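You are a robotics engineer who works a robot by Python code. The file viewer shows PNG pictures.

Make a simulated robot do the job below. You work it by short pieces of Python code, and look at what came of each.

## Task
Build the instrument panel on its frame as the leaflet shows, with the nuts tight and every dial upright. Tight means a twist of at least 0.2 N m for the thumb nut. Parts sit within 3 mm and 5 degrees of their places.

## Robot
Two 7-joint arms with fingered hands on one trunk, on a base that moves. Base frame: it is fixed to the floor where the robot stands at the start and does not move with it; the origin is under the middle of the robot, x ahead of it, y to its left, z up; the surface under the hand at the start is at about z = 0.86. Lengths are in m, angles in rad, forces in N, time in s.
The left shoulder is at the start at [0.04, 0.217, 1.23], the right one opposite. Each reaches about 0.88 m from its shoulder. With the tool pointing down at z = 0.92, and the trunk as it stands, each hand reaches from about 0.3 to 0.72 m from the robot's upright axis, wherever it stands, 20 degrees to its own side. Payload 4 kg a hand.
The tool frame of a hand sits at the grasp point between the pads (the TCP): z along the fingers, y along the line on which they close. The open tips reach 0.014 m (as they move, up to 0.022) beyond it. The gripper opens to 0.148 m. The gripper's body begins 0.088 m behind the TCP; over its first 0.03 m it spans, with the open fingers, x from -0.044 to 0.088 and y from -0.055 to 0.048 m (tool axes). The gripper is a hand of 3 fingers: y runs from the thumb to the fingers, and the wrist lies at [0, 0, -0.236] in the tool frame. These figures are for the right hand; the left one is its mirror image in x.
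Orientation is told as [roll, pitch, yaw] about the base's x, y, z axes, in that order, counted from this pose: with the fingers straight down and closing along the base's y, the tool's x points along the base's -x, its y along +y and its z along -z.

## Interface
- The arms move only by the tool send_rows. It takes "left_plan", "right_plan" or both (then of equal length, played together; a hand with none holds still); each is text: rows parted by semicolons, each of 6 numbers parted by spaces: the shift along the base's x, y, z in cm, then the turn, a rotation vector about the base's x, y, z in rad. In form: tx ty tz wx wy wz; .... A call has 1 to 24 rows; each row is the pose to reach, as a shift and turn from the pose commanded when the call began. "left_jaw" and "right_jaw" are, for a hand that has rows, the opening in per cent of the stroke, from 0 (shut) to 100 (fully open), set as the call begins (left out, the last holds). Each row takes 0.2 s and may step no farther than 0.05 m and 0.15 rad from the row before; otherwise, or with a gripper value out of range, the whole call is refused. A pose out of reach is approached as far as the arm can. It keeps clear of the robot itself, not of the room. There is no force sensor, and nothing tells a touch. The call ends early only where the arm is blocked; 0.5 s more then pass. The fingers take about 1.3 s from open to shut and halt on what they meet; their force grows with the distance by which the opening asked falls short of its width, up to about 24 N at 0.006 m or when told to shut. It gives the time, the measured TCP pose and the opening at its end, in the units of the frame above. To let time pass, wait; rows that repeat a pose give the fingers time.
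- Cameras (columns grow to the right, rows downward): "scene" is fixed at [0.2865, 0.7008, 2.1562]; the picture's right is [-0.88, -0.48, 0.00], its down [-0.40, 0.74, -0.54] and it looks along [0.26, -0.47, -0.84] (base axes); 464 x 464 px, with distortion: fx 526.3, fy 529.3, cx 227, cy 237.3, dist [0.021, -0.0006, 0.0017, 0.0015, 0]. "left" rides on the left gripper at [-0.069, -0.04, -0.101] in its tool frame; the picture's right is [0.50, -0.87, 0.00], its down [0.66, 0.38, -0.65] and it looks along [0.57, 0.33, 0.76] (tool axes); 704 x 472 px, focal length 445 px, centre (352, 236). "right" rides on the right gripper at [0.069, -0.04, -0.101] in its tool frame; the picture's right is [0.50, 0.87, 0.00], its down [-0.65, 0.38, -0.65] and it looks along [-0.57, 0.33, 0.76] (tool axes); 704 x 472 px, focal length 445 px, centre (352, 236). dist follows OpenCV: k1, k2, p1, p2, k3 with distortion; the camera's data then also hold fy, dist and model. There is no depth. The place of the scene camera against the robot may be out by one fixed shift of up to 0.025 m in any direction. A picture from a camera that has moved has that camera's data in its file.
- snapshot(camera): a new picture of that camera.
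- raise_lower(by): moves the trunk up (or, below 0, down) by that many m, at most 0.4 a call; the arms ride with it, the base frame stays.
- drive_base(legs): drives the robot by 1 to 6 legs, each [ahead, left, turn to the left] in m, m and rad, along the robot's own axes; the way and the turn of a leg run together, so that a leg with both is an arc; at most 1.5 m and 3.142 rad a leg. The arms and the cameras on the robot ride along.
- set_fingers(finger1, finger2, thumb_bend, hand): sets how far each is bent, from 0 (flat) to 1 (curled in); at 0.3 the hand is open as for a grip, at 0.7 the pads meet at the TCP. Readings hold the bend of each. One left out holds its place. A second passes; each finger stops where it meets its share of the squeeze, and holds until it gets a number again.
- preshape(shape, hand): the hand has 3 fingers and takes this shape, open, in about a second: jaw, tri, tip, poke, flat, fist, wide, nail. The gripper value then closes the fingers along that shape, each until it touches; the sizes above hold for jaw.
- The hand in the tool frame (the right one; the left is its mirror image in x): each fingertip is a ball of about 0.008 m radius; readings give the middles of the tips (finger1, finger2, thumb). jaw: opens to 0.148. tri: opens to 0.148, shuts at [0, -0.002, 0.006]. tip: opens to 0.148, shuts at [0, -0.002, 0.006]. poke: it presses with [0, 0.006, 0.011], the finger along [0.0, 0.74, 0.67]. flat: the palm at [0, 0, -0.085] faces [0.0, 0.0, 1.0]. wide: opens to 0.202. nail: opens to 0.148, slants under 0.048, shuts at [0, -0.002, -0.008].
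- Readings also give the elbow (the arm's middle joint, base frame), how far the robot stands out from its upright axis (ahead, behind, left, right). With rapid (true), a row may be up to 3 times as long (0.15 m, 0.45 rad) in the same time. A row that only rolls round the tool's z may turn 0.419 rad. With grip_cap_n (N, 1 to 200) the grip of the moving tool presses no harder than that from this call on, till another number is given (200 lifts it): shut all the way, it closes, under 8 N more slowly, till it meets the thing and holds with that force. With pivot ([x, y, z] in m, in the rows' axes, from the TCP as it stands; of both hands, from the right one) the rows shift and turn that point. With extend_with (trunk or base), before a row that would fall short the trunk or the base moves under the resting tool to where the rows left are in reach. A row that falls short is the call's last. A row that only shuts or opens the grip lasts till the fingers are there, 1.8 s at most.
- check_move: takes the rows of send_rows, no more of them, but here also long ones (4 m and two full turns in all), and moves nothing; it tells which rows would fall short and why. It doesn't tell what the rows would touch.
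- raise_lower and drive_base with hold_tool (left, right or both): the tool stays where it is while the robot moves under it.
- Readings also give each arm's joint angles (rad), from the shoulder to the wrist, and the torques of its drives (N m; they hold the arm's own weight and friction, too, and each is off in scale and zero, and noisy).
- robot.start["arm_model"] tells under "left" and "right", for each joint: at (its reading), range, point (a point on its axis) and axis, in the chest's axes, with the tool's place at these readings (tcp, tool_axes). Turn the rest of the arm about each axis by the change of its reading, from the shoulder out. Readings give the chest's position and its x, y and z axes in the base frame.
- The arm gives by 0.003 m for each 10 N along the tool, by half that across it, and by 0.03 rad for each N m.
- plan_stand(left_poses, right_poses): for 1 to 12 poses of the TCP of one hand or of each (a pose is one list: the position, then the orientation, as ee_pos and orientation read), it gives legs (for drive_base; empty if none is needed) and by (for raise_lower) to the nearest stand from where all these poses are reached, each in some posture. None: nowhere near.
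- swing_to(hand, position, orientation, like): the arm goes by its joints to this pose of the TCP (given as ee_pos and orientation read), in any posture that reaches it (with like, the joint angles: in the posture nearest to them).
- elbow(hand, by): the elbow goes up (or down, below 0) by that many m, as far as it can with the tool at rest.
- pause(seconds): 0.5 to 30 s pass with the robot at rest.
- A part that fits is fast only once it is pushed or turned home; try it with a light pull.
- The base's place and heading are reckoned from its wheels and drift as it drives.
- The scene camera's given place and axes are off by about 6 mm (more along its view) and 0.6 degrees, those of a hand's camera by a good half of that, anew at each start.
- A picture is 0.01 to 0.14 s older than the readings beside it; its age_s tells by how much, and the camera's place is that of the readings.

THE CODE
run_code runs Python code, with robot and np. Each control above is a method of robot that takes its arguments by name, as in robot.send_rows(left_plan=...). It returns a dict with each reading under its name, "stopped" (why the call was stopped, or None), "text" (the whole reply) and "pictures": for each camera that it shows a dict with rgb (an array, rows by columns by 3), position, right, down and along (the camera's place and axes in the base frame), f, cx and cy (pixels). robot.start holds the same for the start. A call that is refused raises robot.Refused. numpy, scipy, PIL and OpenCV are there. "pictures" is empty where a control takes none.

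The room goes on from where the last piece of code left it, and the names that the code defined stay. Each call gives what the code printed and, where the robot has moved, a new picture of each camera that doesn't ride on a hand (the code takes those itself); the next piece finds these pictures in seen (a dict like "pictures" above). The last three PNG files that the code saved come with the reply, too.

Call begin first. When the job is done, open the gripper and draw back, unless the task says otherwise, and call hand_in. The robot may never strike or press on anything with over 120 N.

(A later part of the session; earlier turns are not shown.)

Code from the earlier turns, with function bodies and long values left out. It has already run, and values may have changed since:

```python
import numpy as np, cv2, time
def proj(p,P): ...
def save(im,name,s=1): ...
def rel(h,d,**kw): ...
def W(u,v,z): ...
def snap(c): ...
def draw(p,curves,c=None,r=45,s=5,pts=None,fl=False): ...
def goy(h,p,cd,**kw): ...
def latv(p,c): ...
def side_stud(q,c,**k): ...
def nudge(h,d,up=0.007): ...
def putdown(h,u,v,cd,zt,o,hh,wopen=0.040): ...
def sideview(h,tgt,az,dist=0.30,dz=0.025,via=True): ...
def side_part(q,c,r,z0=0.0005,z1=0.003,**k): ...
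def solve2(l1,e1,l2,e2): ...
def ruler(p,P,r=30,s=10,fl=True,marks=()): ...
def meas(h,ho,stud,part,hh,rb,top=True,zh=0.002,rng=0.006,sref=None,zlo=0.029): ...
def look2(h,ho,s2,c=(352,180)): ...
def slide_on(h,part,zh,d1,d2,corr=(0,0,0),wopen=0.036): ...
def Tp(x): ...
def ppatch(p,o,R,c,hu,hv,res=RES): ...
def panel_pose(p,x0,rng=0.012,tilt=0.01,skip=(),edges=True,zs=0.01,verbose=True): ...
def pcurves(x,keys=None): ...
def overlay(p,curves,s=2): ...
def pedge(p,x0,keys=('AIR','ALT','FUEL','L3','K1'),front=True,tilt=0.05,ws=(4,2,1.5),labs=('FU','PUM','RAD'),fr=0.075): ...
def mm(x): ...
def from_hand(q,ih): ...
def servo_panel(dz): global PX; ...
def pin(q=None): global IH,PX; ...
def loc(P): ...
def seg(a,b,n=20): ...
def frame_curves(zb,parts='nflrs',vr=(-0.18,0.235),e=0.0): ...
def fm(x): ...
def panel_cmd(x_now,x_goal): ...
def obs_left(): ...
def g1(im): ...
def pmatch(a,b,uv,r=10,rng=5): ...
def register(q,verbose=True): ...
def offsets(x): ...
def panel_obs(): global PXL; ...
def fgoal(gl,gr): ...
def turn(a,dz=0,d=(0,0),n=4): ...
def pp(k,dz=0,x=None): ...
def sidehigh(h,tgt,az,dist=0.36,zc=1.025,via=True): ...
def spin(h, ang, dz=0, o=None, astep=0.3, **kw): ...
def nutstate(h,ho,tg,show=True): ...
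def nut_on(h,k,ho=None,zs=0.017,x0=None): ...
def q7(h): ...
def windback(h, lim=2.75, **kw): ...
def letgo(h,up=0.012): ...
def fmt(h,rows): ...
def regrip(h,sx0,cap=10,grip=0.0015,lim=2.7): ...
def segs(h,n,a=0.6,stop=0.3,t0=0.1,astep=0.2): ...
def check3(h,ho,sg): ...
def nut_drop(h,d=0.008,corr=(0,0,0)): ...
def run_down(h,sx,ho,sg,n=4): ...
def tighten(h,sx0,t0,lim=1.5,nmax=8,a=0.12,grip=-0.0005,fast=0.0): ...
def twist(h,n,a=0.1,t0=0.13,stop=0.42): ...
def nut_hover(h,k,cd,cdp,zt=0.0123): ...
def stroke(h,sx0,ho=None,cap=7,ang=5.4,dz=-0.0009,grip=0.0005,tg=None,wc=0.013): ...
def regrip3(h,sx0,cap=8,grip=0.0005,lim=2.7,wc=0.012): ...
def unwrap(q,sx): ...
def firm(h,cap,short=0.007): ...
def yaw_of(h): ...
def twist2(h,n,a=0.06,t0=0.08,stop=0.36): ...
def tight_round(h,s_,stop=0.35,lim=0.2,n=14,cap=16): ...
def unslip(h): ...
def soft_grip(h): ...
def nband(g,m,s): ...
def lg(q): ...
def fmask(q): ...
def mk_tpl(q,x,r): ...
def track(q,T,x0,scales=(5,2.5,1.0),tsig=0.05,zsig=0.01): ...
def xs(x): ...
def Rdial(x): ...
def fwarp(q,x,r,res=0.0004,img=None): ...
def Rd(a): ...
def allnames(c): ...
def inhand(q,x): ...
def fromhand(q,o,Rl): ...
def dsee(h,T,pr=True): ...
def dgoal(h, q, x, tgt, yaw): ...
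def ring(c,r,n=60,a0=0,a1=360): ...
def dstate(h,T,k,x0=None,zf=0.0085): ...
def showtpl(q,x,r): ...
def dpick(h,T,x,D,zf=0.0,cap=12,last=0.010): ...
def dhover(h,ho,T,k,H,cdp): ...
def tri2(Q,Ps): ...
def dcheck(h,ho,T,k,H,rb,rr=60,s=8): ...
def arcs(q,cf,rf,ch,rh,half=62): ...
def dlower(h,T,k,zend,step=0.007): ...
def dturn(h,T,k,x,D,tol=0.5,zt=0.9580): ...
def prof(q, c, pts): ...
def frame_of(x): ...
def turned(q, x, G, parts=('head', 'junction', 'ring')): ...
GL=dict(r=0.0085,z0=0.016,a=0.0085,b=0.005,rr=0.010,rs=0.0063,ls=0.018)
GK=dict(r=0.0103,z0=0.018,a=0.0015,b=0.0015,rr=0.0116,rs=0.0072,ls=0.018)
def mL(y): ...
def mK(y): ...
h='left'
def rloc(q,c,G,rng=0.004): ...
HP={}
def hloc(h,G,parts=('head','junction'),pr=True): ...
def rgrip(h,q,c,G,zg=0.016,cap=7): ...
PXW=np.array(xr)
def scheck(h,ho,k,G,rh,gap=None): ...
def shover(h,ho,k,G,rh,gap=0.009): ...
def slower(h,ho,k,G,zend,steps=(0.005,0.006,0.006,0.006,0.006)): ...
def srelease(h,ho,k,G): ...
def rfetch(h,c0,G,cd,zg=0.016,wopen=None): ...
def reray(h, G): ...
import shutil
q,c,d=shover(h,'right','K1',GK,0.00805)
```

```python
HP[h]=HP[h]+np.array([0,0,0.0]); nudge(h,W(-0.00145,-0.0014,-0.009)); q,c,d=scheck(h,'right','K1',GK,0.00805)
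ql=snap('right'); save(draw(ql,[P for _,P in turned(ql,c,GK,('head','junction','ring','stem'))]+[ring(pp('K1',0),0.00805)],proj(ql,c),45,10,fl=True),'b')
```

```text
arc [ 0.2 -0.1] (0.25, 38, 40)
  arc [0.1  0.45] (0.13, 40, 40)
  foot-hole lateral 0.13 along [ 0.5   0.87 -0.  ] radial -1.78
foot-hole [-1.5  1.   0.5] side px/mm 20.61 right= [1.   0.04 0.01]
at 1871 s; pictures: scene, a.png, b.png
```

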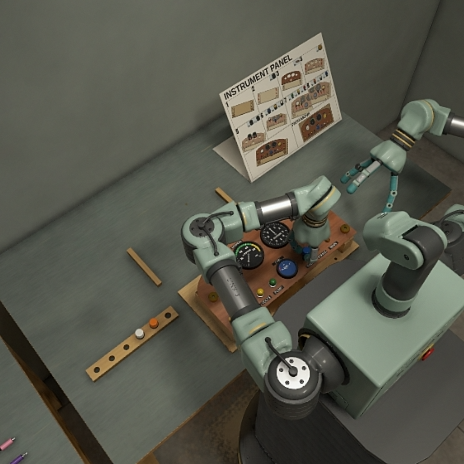

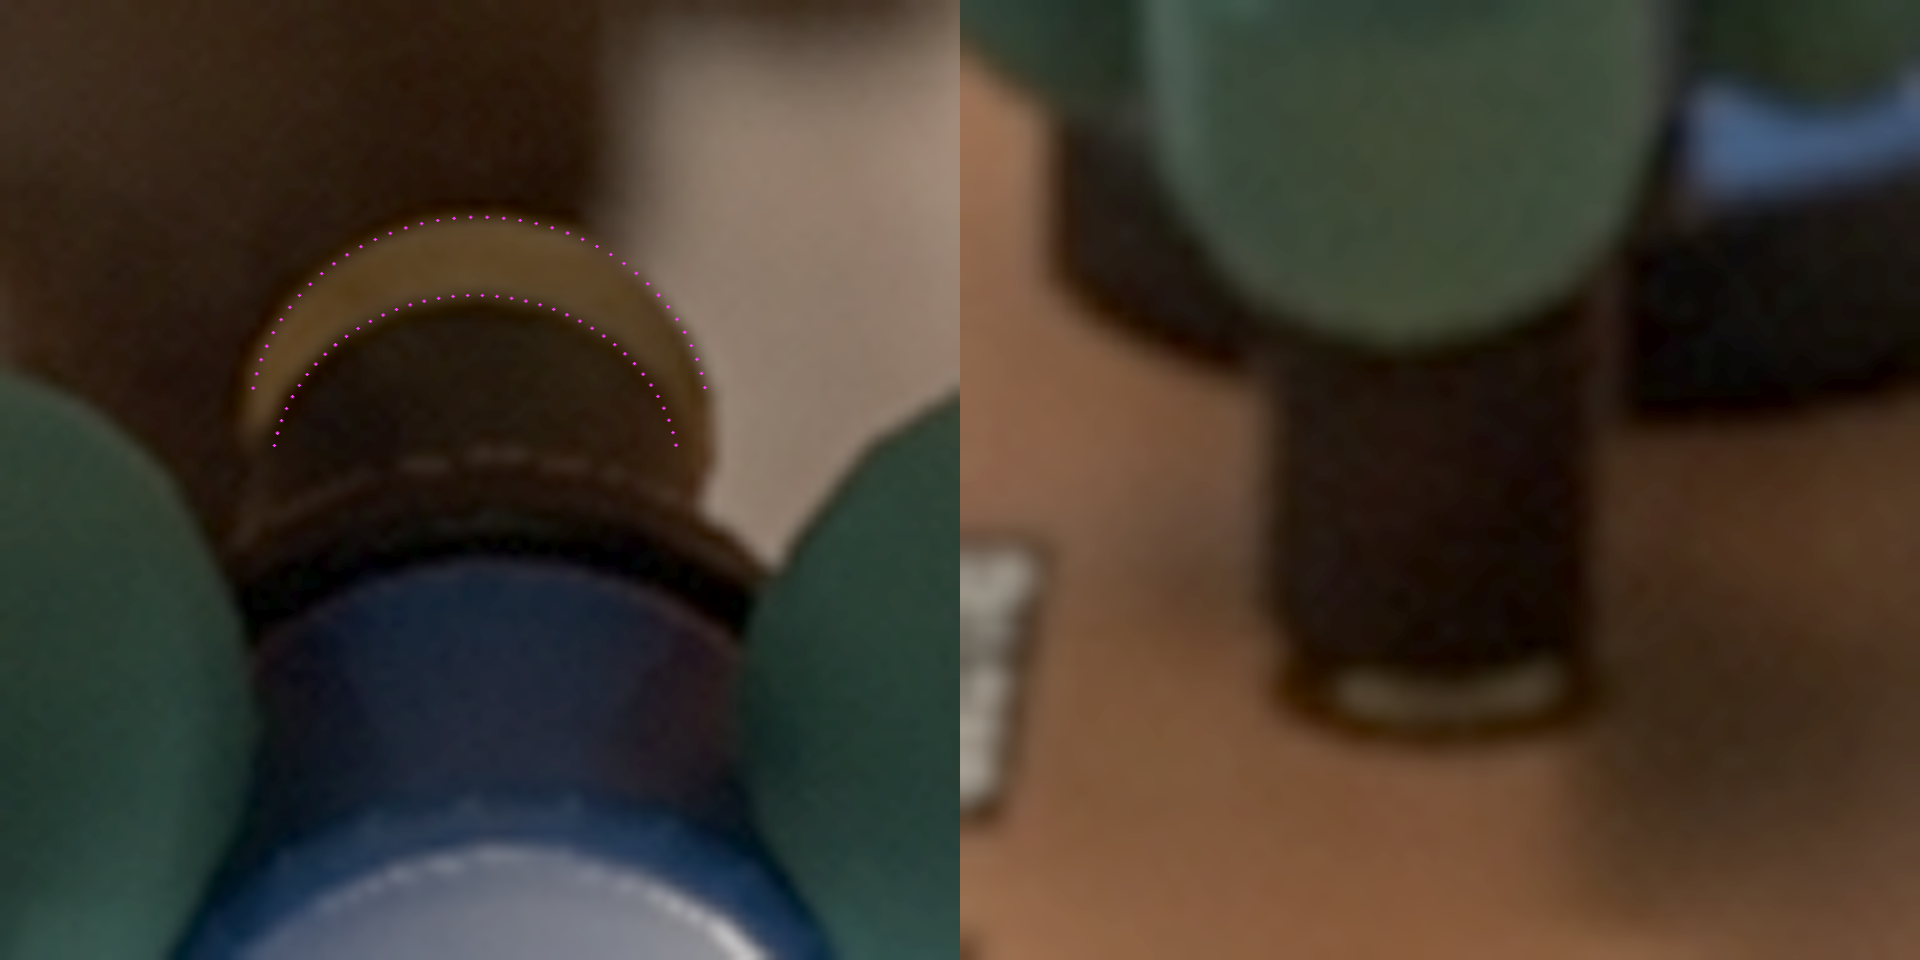

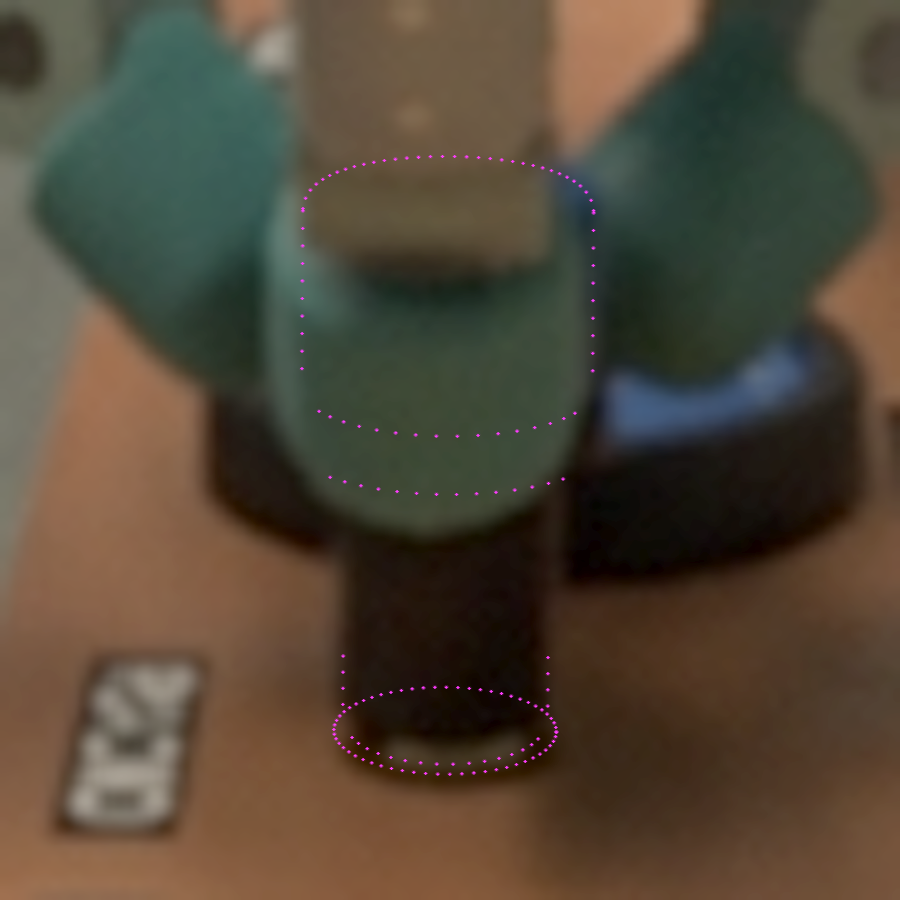

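```python
HP[h]=np.array([-1.5e-3,-1.4e-3,0.015]); nudge(h,W(0.0004,-0.0003,0)); slower(h,'right','K1',GK,0.9425+0.0156)
```

```text
held [-1.9 -1.  15. ] (0.57, 44, 70) w 0.0198 [-11.8   6.8   4.6  11.1   5.5   4.4  -0.3 -16.4   4. ]
    z 0.9746 lag 0.4 [16.03, -1.8, 6.0, 1.02, -0.17, 0.1, 0.16]
held [-2.7 -1.5 15. ] (0.61, 41, 70) w 0.0184 [-12.6   6.8   5.   11.1   5.5   4.4   0.4 -14.6   4.6]
    z 0.9691 lag 0.9 [15.9, -1.12, 5.67, 1.07, -0.19, -0.1, 0.17]
held [-2.6 -1.6 15. ] (0.56, 49, 70) w 0.0183 [-12.1   7.5   4.   11.6   5.7   4.2   0.4 -14.6   4.6]
    z 0.9625 lag 0.3 [16.39, -2.21, 6.16, 0.53, -0.21, -0.06, 0.11]
held [-1.6 -1.5 15. ] (0.51, 50, 70) w 0.0186 [-11.8   7.4   3.9  10.5   6.4   3.8   0.6 -13.5   4.1]
    z 0.9587 lag 0.6 [16.31, -2.1, 6.2, 0.88, -0.34, -0.19, 0.13]
at 1877 s; pictures: scene, a.png
```

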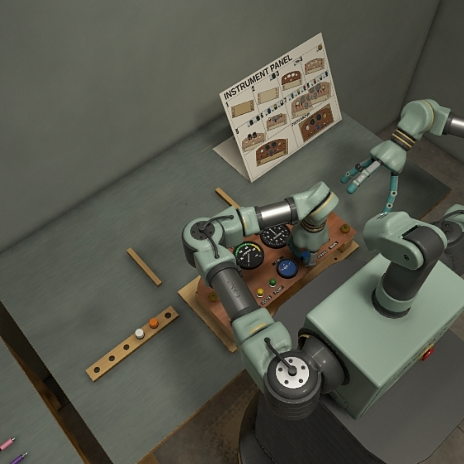

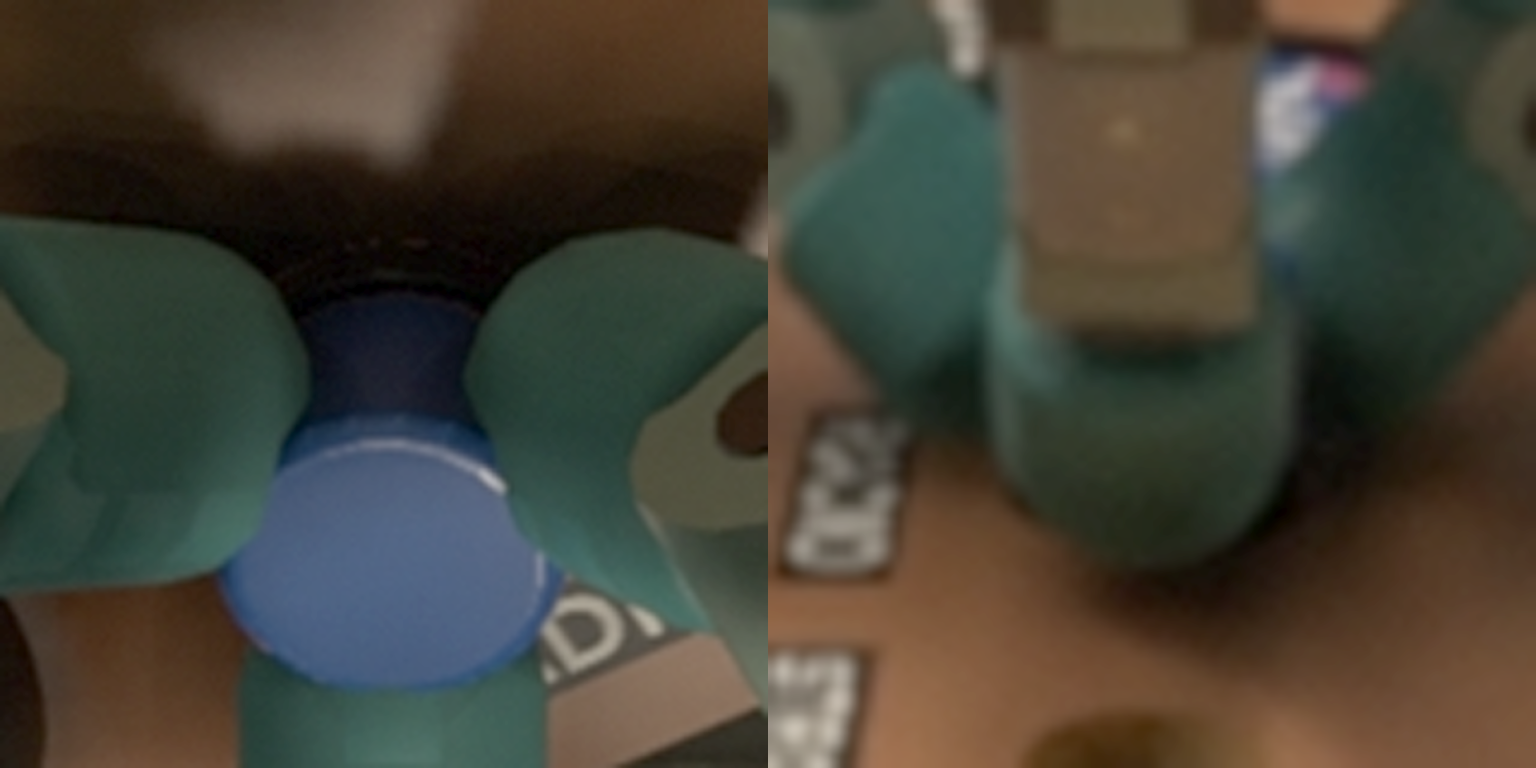

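```python
srelease(h,'right','K1',GK); shutil.copy('a.png','b.png')
rel(h,[0,0,0.06],step=0.02)
rfetch('left',W(0.5605,0.6075,0.882),GK,30)
```

```text
part [0.4337 0.1479 0.9422] rel [-1.2 -0.8 45.7] (0.3, 63, 70) 0.202
off [ 0.8 -0.4  0. ]
part [0.5607 0.6079 0.882 ] rel [ 0.1 -1.7 52. ] (0.21, 67, 70) 0.211
part [0.561  0.6081 0.882 ] rel [ 0.2 -0.6 35.7] (0.3, 67, 70) 0.203
part [0.5604 0.6075 0.882 ] rel [-0.1  0.7 16.6] (0.14, 67, 70) 0.194
held [ 0.4  0.7 16.6] (0.2, 67, 70) w 0.025 [-17.8   9.5   6.2  16.6  10.6   5.6   0.8 -21.1   6.3]
held [ 0.9  0.  16.6] (0.38, 64, 70) w 0.0214 [-16.    8.7   5.9  16.1   9.3   6.6   0.7 -18.4   5.9]
held [ 1.  -0.2 16.6] (0.38, 59, 70) w 0.0205 [-14.2   7.9   4.8  14.3   8.6   5.7   0.3 -17.3   4.8]
held [ 0.9 -0.2 16.6] (0.4, 61, 70) w 0.0205 [-14.2   7.9   4.8  14.3   8.6   5.7   0.3 -17.3   4.8]
held [ 0.6 -0.9 16.6] (0.25, 54, 70) w 0.0197 [-13.8   6.7   4.7  13.7   7.8   4.6   0.  -17.3   6. ]
at 1897 s; pictures: scene, b.png, a.png
```

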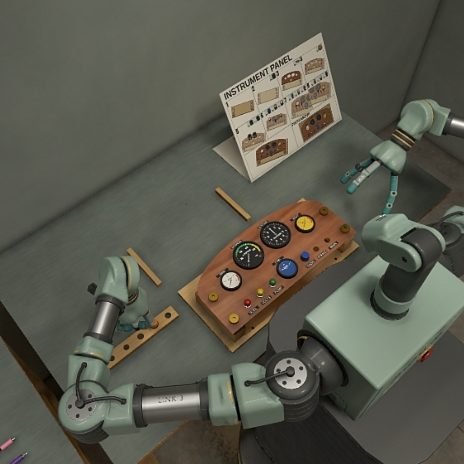

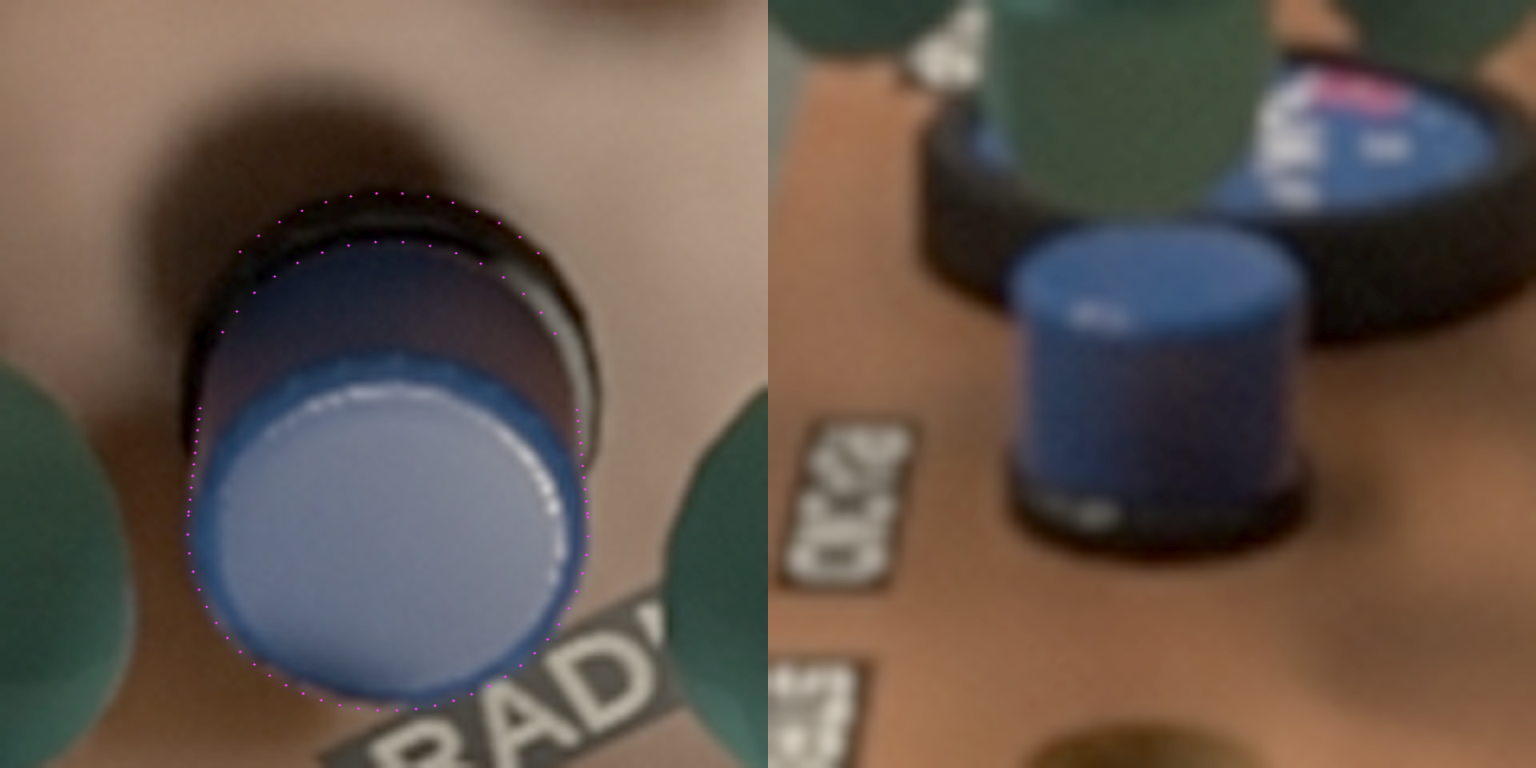

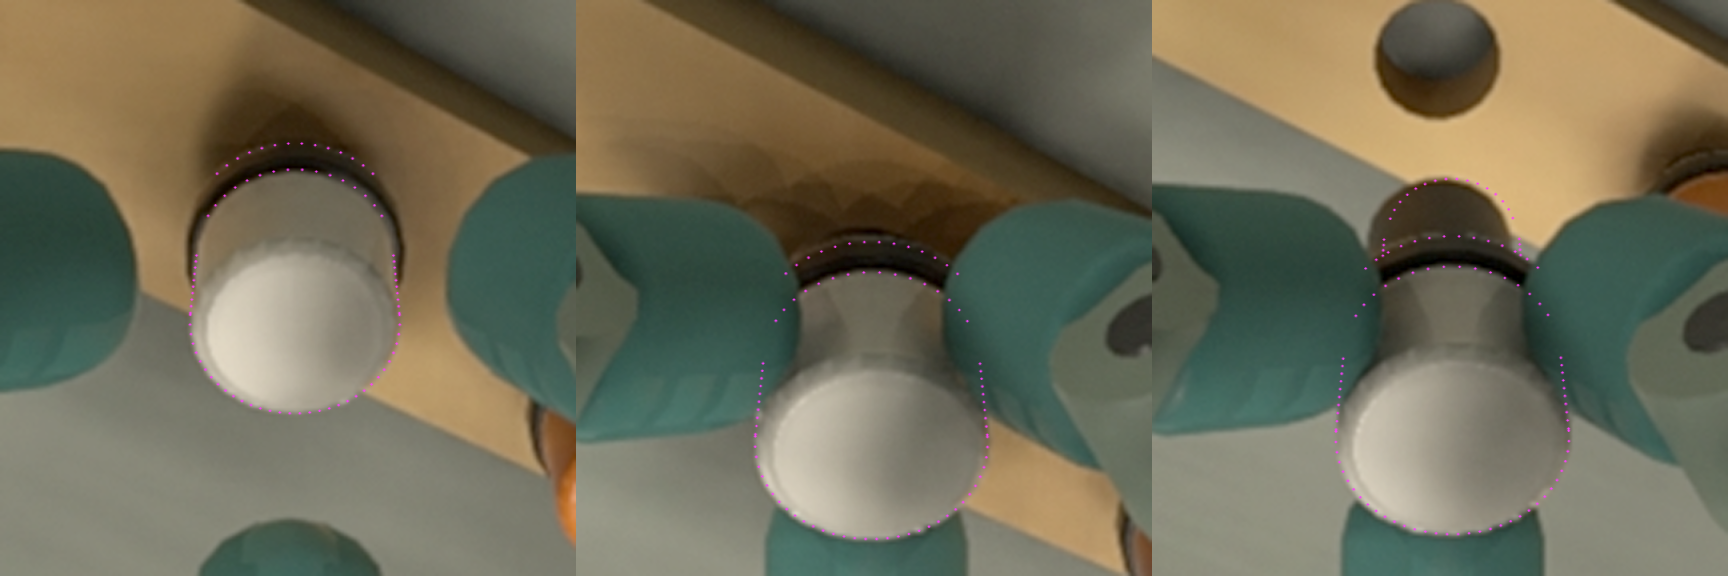

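```python
GK['ls']=0.0185
reray(h,GK)
rel(h,[0,0,0.09],step=0.02)
sidehigh('right',pp('K2',0.0),-88,dist=0.32,zc=1.07)
goy(h,pp('K2',0.095),-30,step=0.03)
q,c,d=shover(h,'right','K2',GK,0.00805)
```

```text
in hand [ 0.5 -0.9 16.5]
observer tips [[0.37, -0.112, 1.029], [0.438, -0.03, 1.122], [0.512, -0.107, 1.03]]
held [ 0.6 -0.8 16.5] (0.36, 56, 70) w 0.0193 [-13.5   7.3   4.8  14.7   8.3   5.    0.1 -16.9   5.4]
  arc [0.11 0.48] (0.14, 38, 40)
  arc [0.15 0.45] (0.14, 39, 40)
  foot-hole lateral 0.06 along [ 0.51  0.86 -0.  ] radial -0.69
foot-hole [-0.6  0.4  9.1] side px/mm 20.71 right= [1.   0.04 0.01]
at 1910 s; pictures: scene, a.png
```

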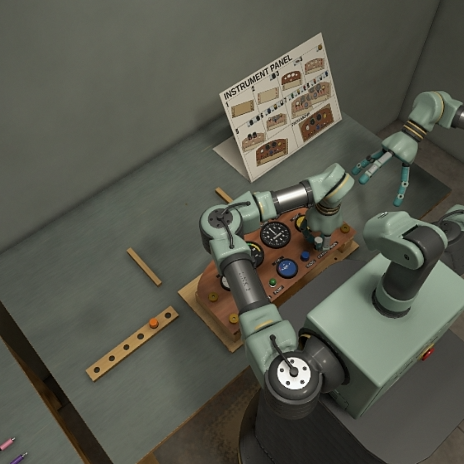

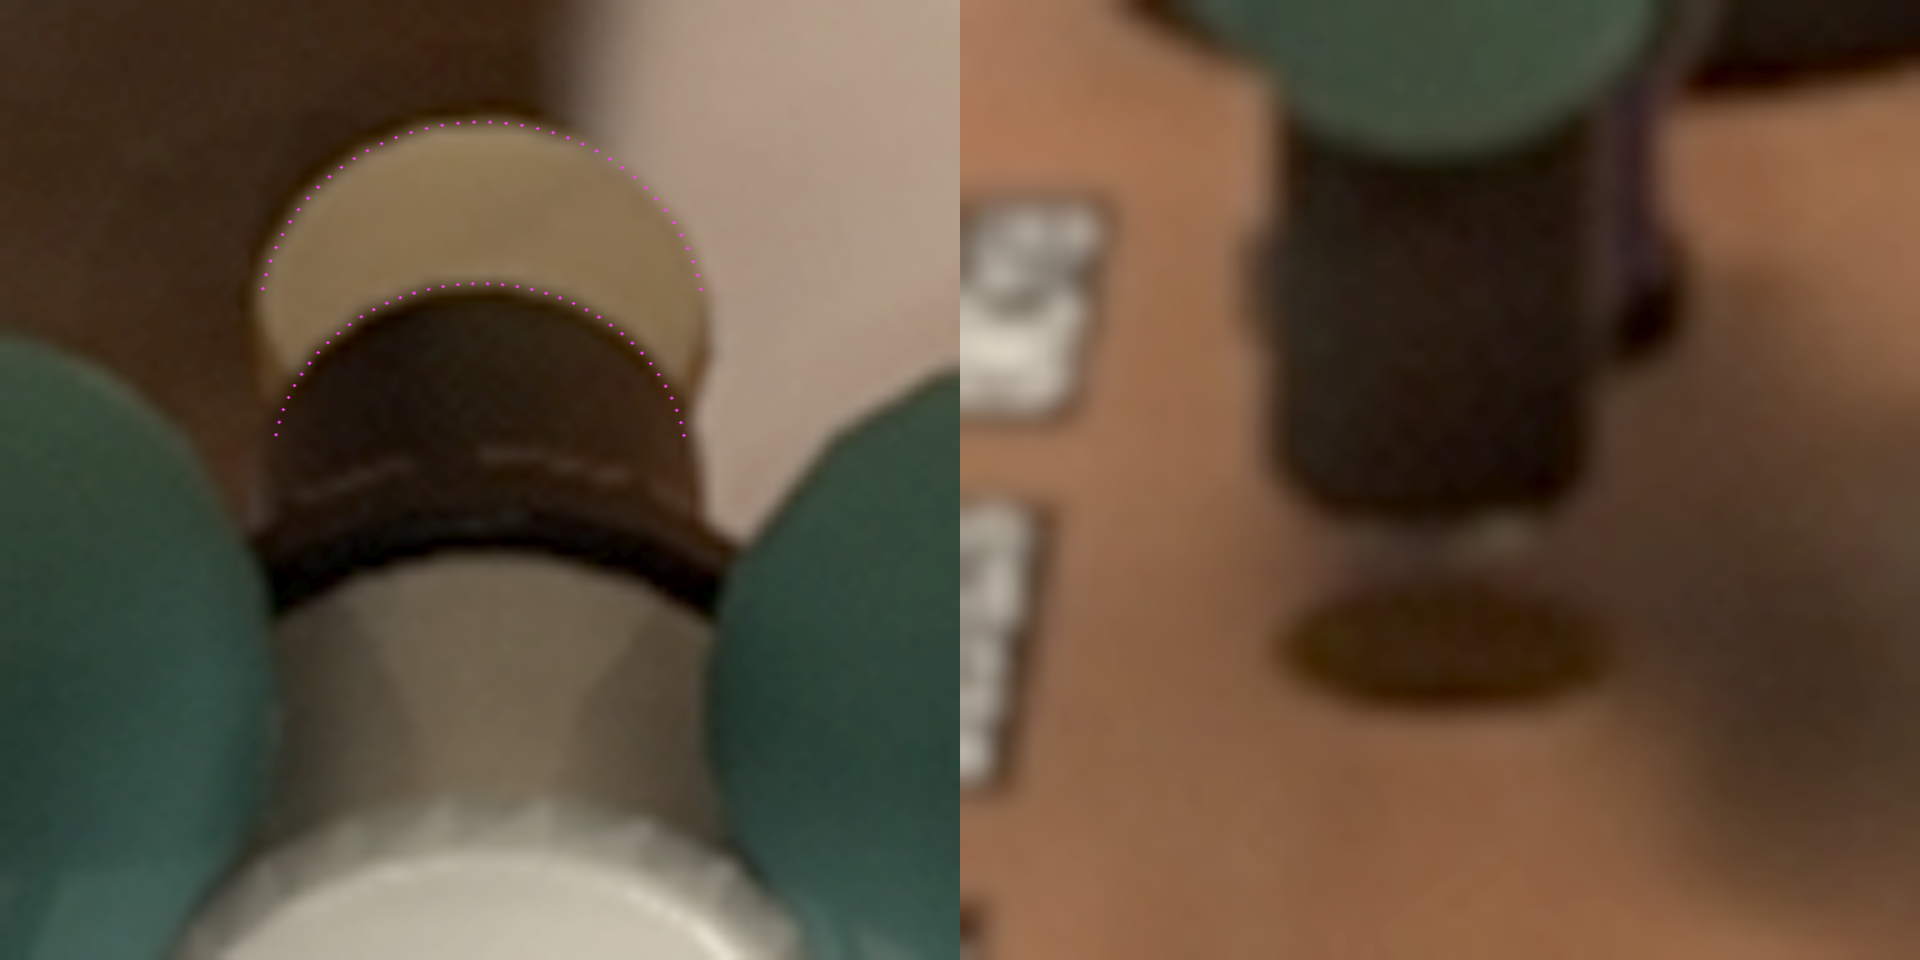

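```python
nudge(h,W(0.0007,-0.0004,-0.0063)); q,c,d=scheck(h,'right','K2',GK,0.00805)
```

```text
arc [0.04 0.48] (0.14, 39, 40)
  arc [ 0.08 -0.37] (0.16, 40, 40)
  foot-hole lateral 0.06 along [ 0.51  0.86 -0.  ] radial 2.31
foot-hole [ 2.  -1.1  2.7] side px/mm 20.61 right= [1.   0.04 0.01]
at 1911 s; pictures: scene, a.png
```

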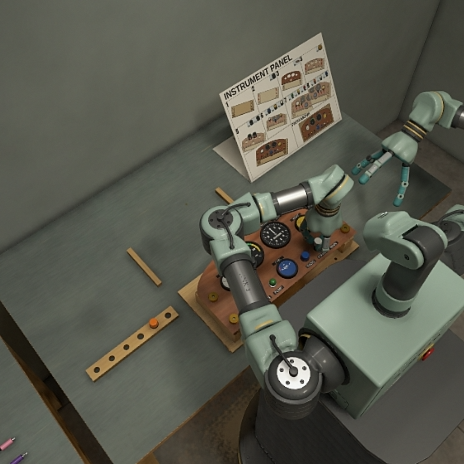

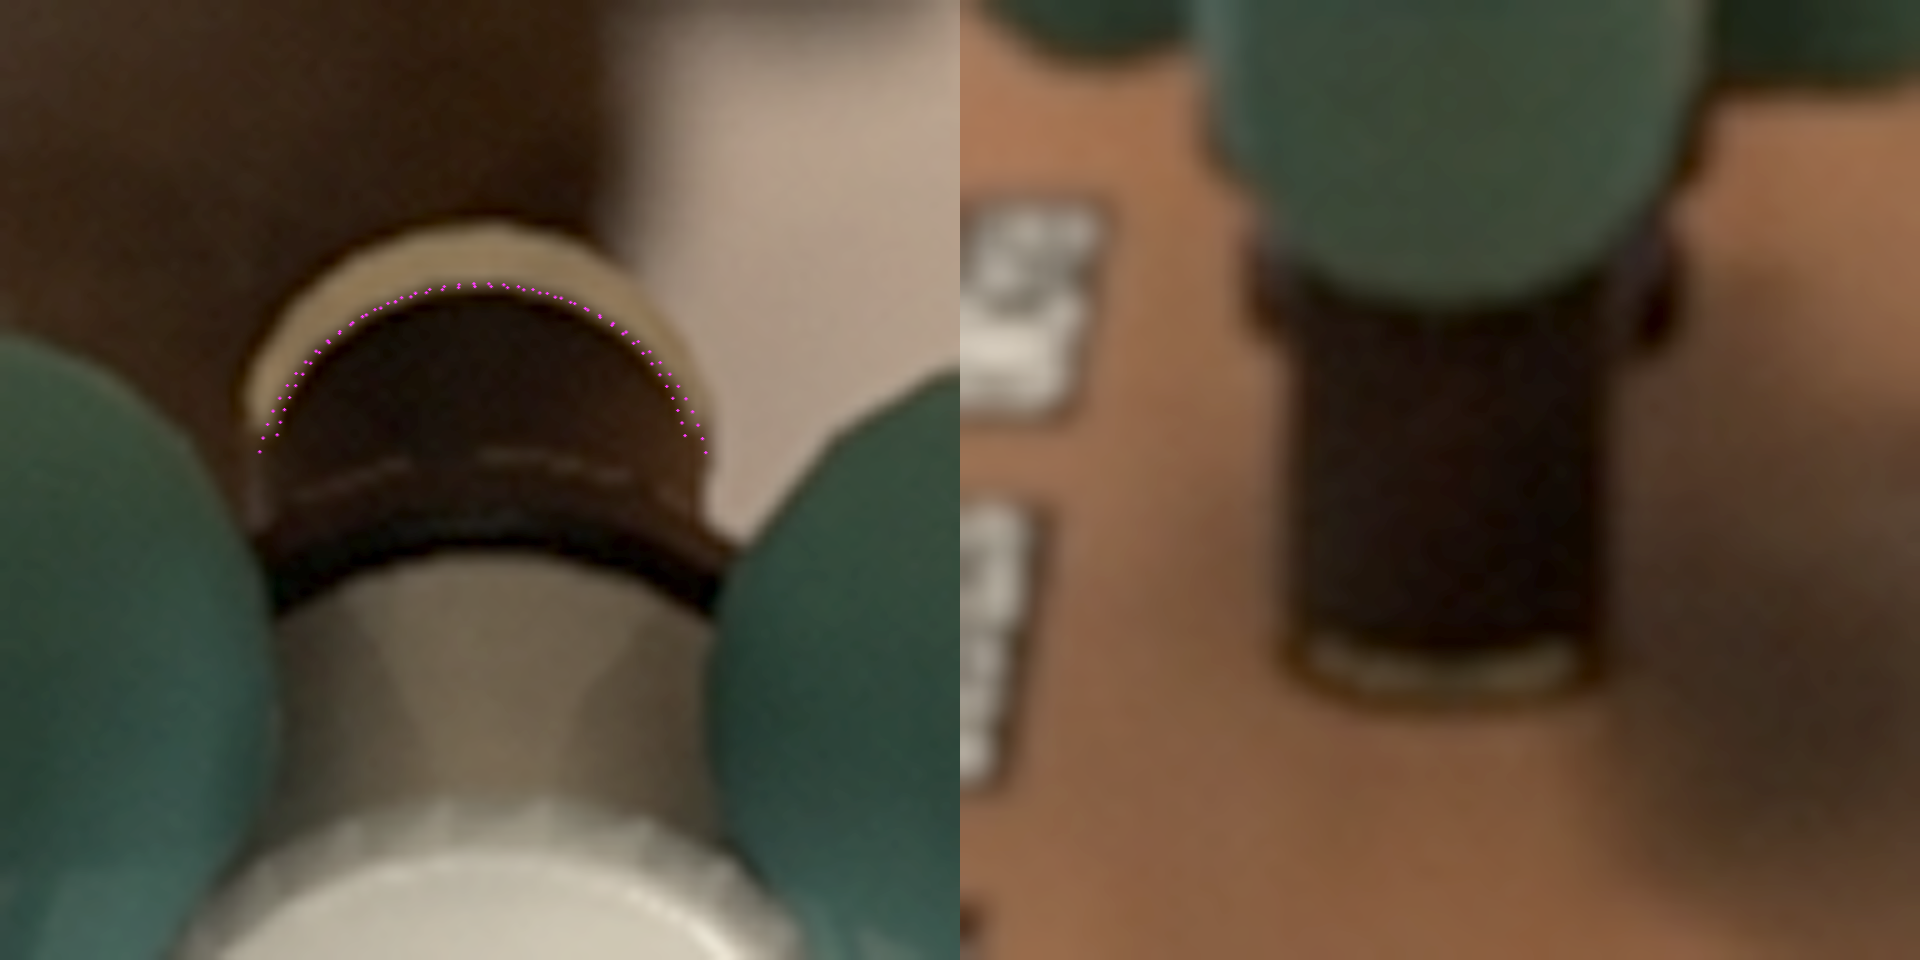

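```python
slower(h,'right','K2',GK,0.9425+0.0156)
```

```text
held [ 0.4  0.2 16.5] (0.26, 52, 70) w 0.0177 [-12.4   7.3   4.6  12.1   7.6   4.    0.1 -14.    5.3]
    z 0.9757 lag 0.9 [15.65, -1.17, 5.77, 0.65, -0.16, 0.0, 0.18]
held [ 0.5  0.1 16.5] (0.25, 57, 70) w 0.0173 [-11.7   6.8   4.8  11.9   7.4   4.4  -0.1 -12.9   3.3]
    z 0.9679 lag -0.9 [15.97, -2.02, 6.1, 0.84, -0.35, -0.13, 0.17]
held [ 0.7  0.2 16.5] (0.26, 47, 70) w 0.0173 [-11.7   6.8   4.8  11.9   7.4   4.4  -0.1 -12.9   3.3]
    z 0.9635 lag 0.8 [15.98, -2.44, 5.9, 0.42, -0.59, -0.38, 0.18]
held [ 0.6  0.4 16.5] (0.29, 49, 70) w 0.0173 [-11.7   6.8   4.8  11.9   7.4   4.4  -0.1 -12.9   3.3]
    z 0.9579 lag -0.2 [15.63, -1.61, 5.9, 1.21, -0.28, -0.2, 0.19]
at 1915 s; pictures: scene, a.png
```

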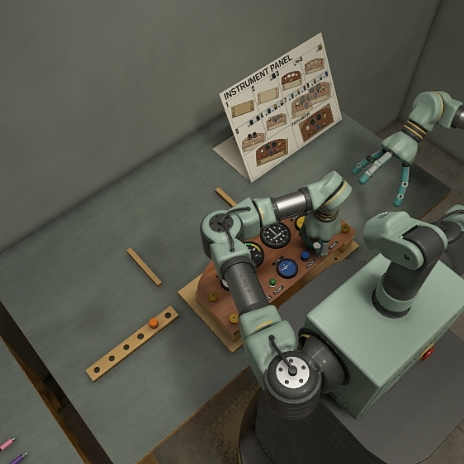

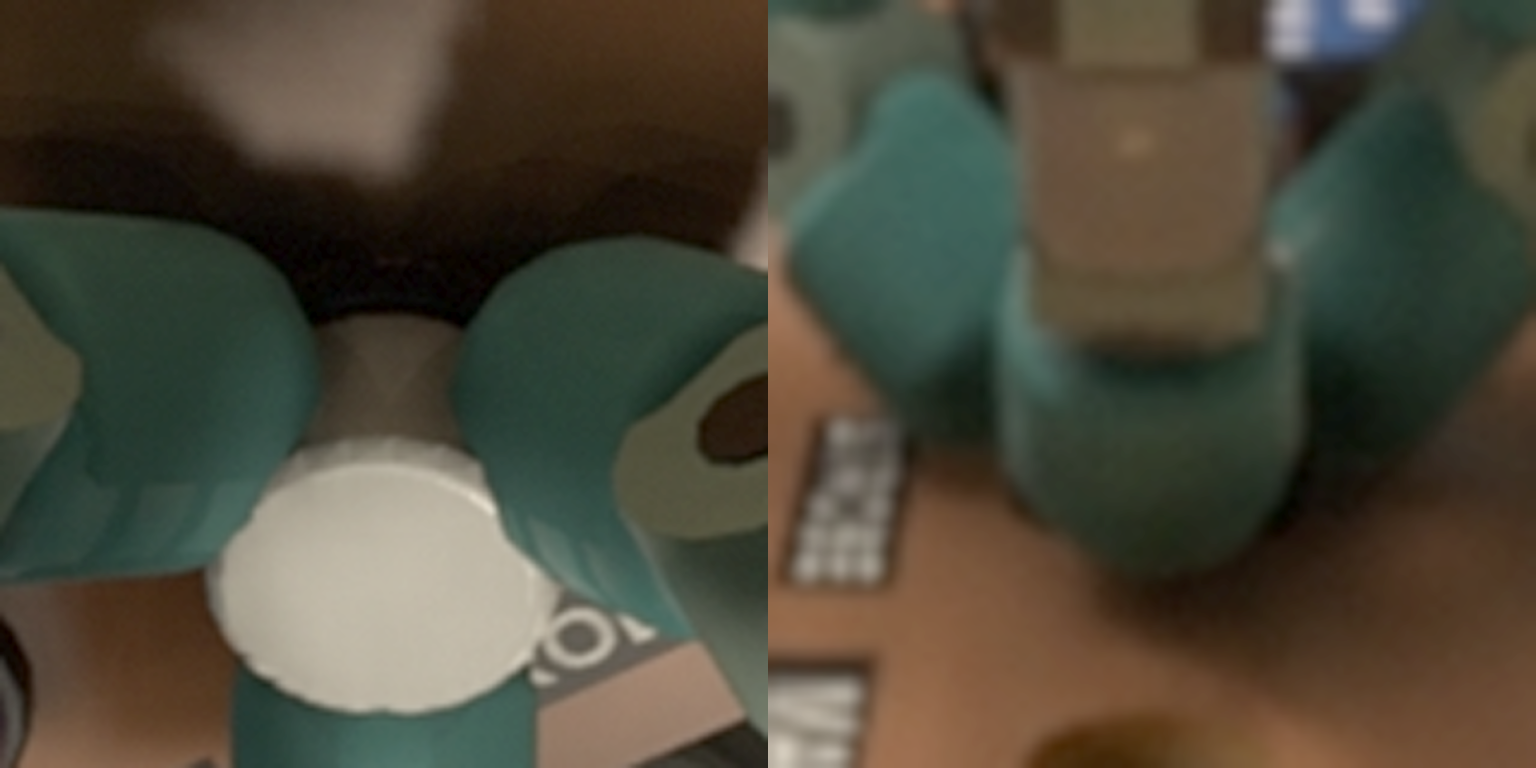

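```python
srelease(h,'right','K2',GK); shutil.copy('a.png','b.png')
rel(h,[0,0,0.06],step=0.02)
rfetch('left',W(0.5617,0.5627,0.882),GK,0)
```

```text
part [0.4342 0.1024 0.9422] rel [ 0.9 -0.3 46.7] (0.25, 59, 70) 0.163
off [ 0.4 -1.9  0. ]
part [0.5613 0.5622 0.882 ] rel [-0.2 -1.7 52.6] (0.28, 66, 70) 0.225
part [0.5613 0.5634 0.882 ] rel [ 0.4  0.1 36.6] (0.25, 59, 70) 0.232
part [0.5613 0.5627 0.882 ] rel [ 1.2  0.6 15.7] (0.14, 63, 70) 0.224
held [ 1.3  0.9 15.7] (0.31, 68, 70) w 0.0256 [-18.3   9.2   5.8  18.2  10.1   6.4   0.3 -20.7   5.5]
held [ 1.   0.1 15.7] (0.14, 59, 70) w 0.0221 [-14.6   8.    4.8  15.1   7.7   4.8   0.2 -17.4   5. ]
held [ 1.3  0.6 15.7] (0.26, 57, 70) w 0.0219 [-13.9   8.1   4.6  14.6   8.5   5.5  -0.4 -16.2   4.8]
held [ 1.3  0.4 15.7] (0.29, 56, 70) w 0.0223 [-13.9   8.1   4.6  14.1   8.6   3.6  -0.4 -16.2   4.8]
held [ 1.1  0.3 15.7] (0.27, 59, 70) w 0.0218 [-13.9   8.1   4.6  14.1   8.6   3.6  -0.4 -16.2   4.8]
at 1935 s; pictures: scene, b.png, a.png
```

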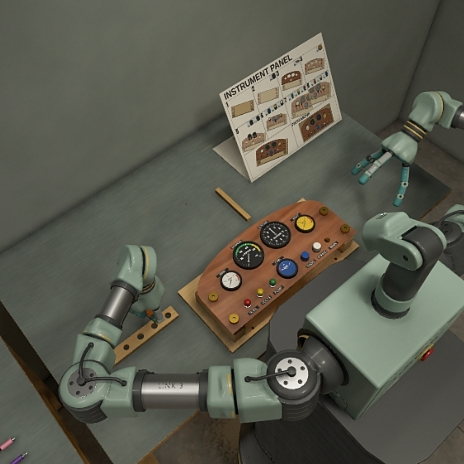

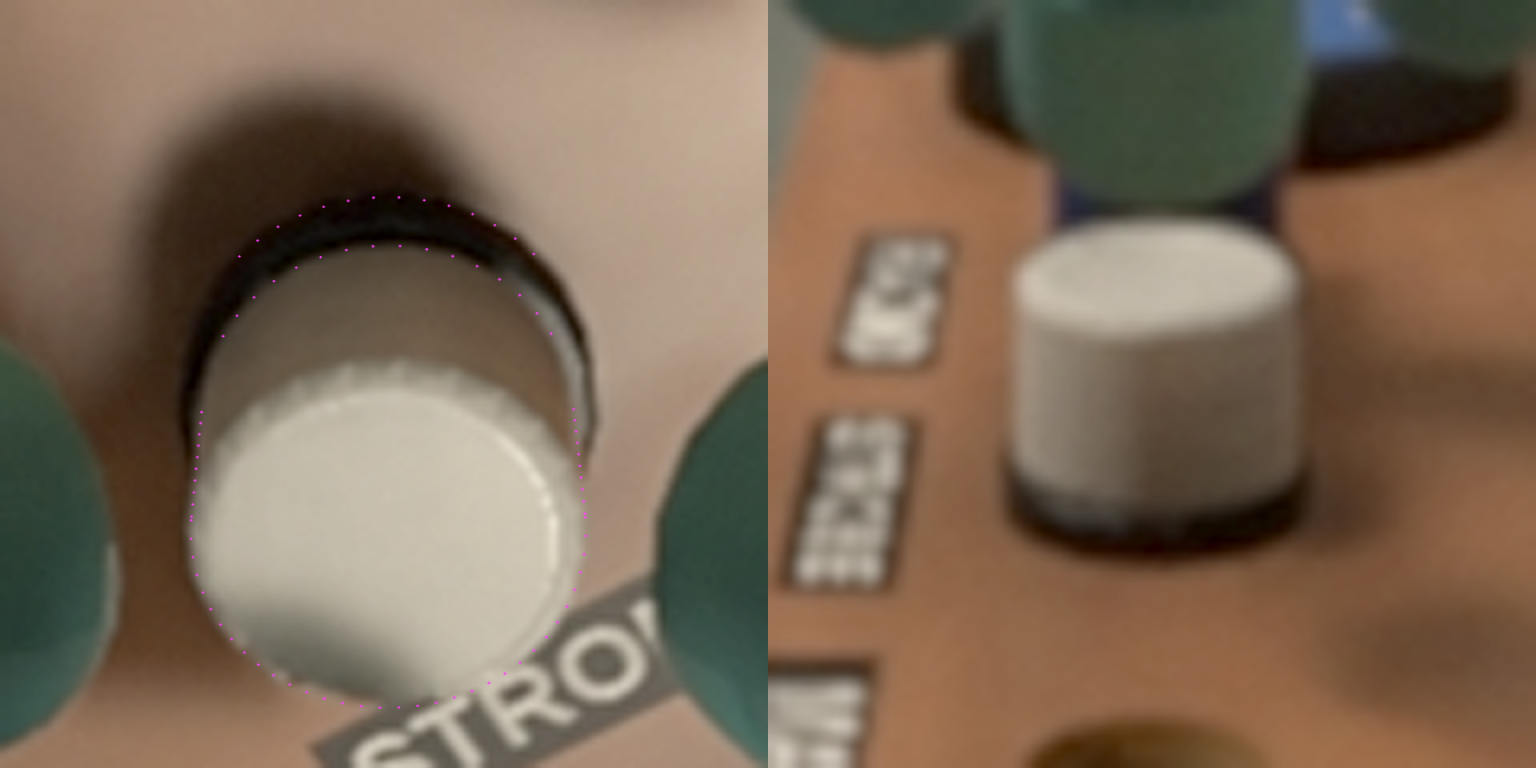

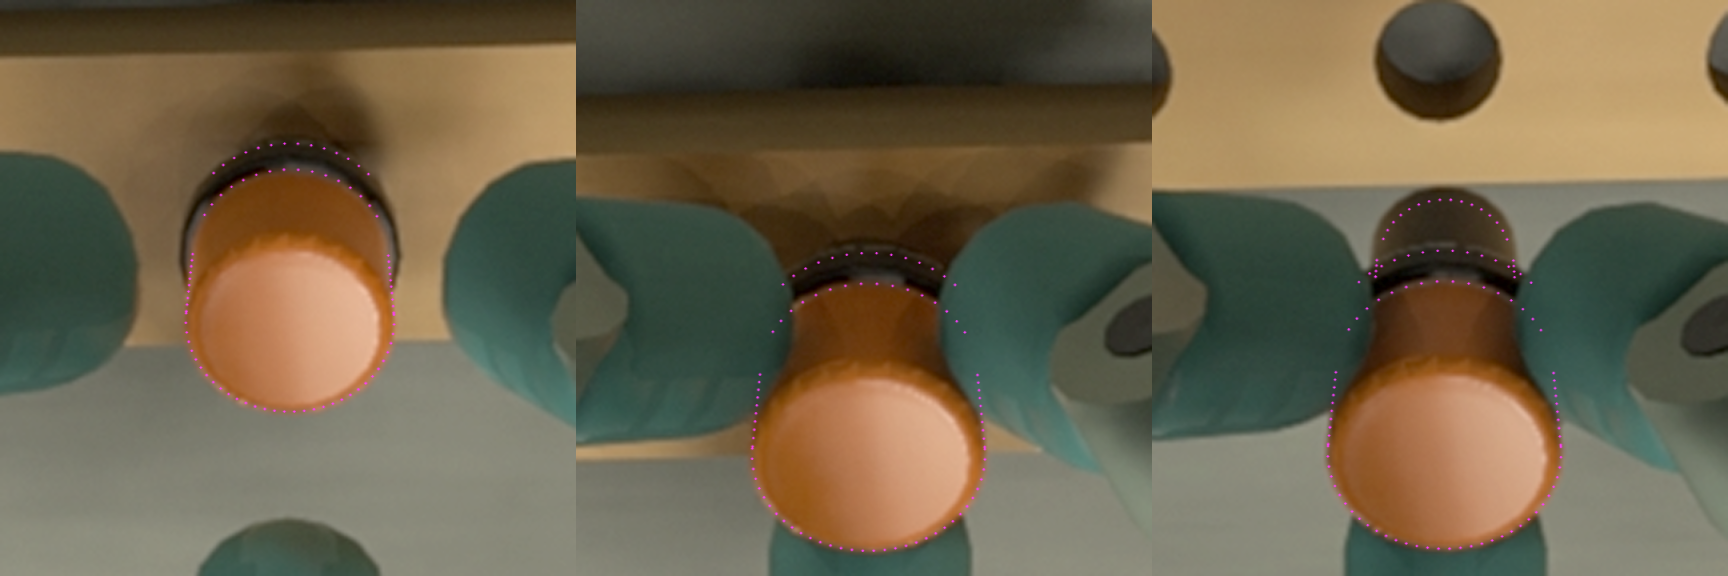

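```python
reray(h,GK)
rel(h,[0,0,0.09],step=0.02)
sidehigh('right',pp('K3',0.0),-80,dist=0.32,zc=1.07)
goy(h,pp('K3',0.095),-18,step=0.03)
q,c,d=shover(h,'right','K3',GK,0.00805)
```

```text
in hand [ 0.2 -0.3 14. ]
observer tips [[0.402, -0.163, 1.029], [0.457, -0.072, 1.122], [0.542, -0.138, 1.03]]
held [-0.1 -0.7 14. ] (0.24, 57, 70) w 0.0218 [-14.2   8.2   4.2  14.1   7.7   5.5  -0.4 -16.2   4.8]
  arc [-0.13  0.31] (0.15, 38, 40)
  arc [0.22 0.32] (0.12, 39, 40)
  foot-hole lateral 0.60 along [ 0.32  0.95 -0.  ] radial 0.08
foot-hole [0.3 0.5 9.2] side px/mm 20.77 right= [0.98 0.18 0.01]
at 1950 s; pictures: scene, a.png
```

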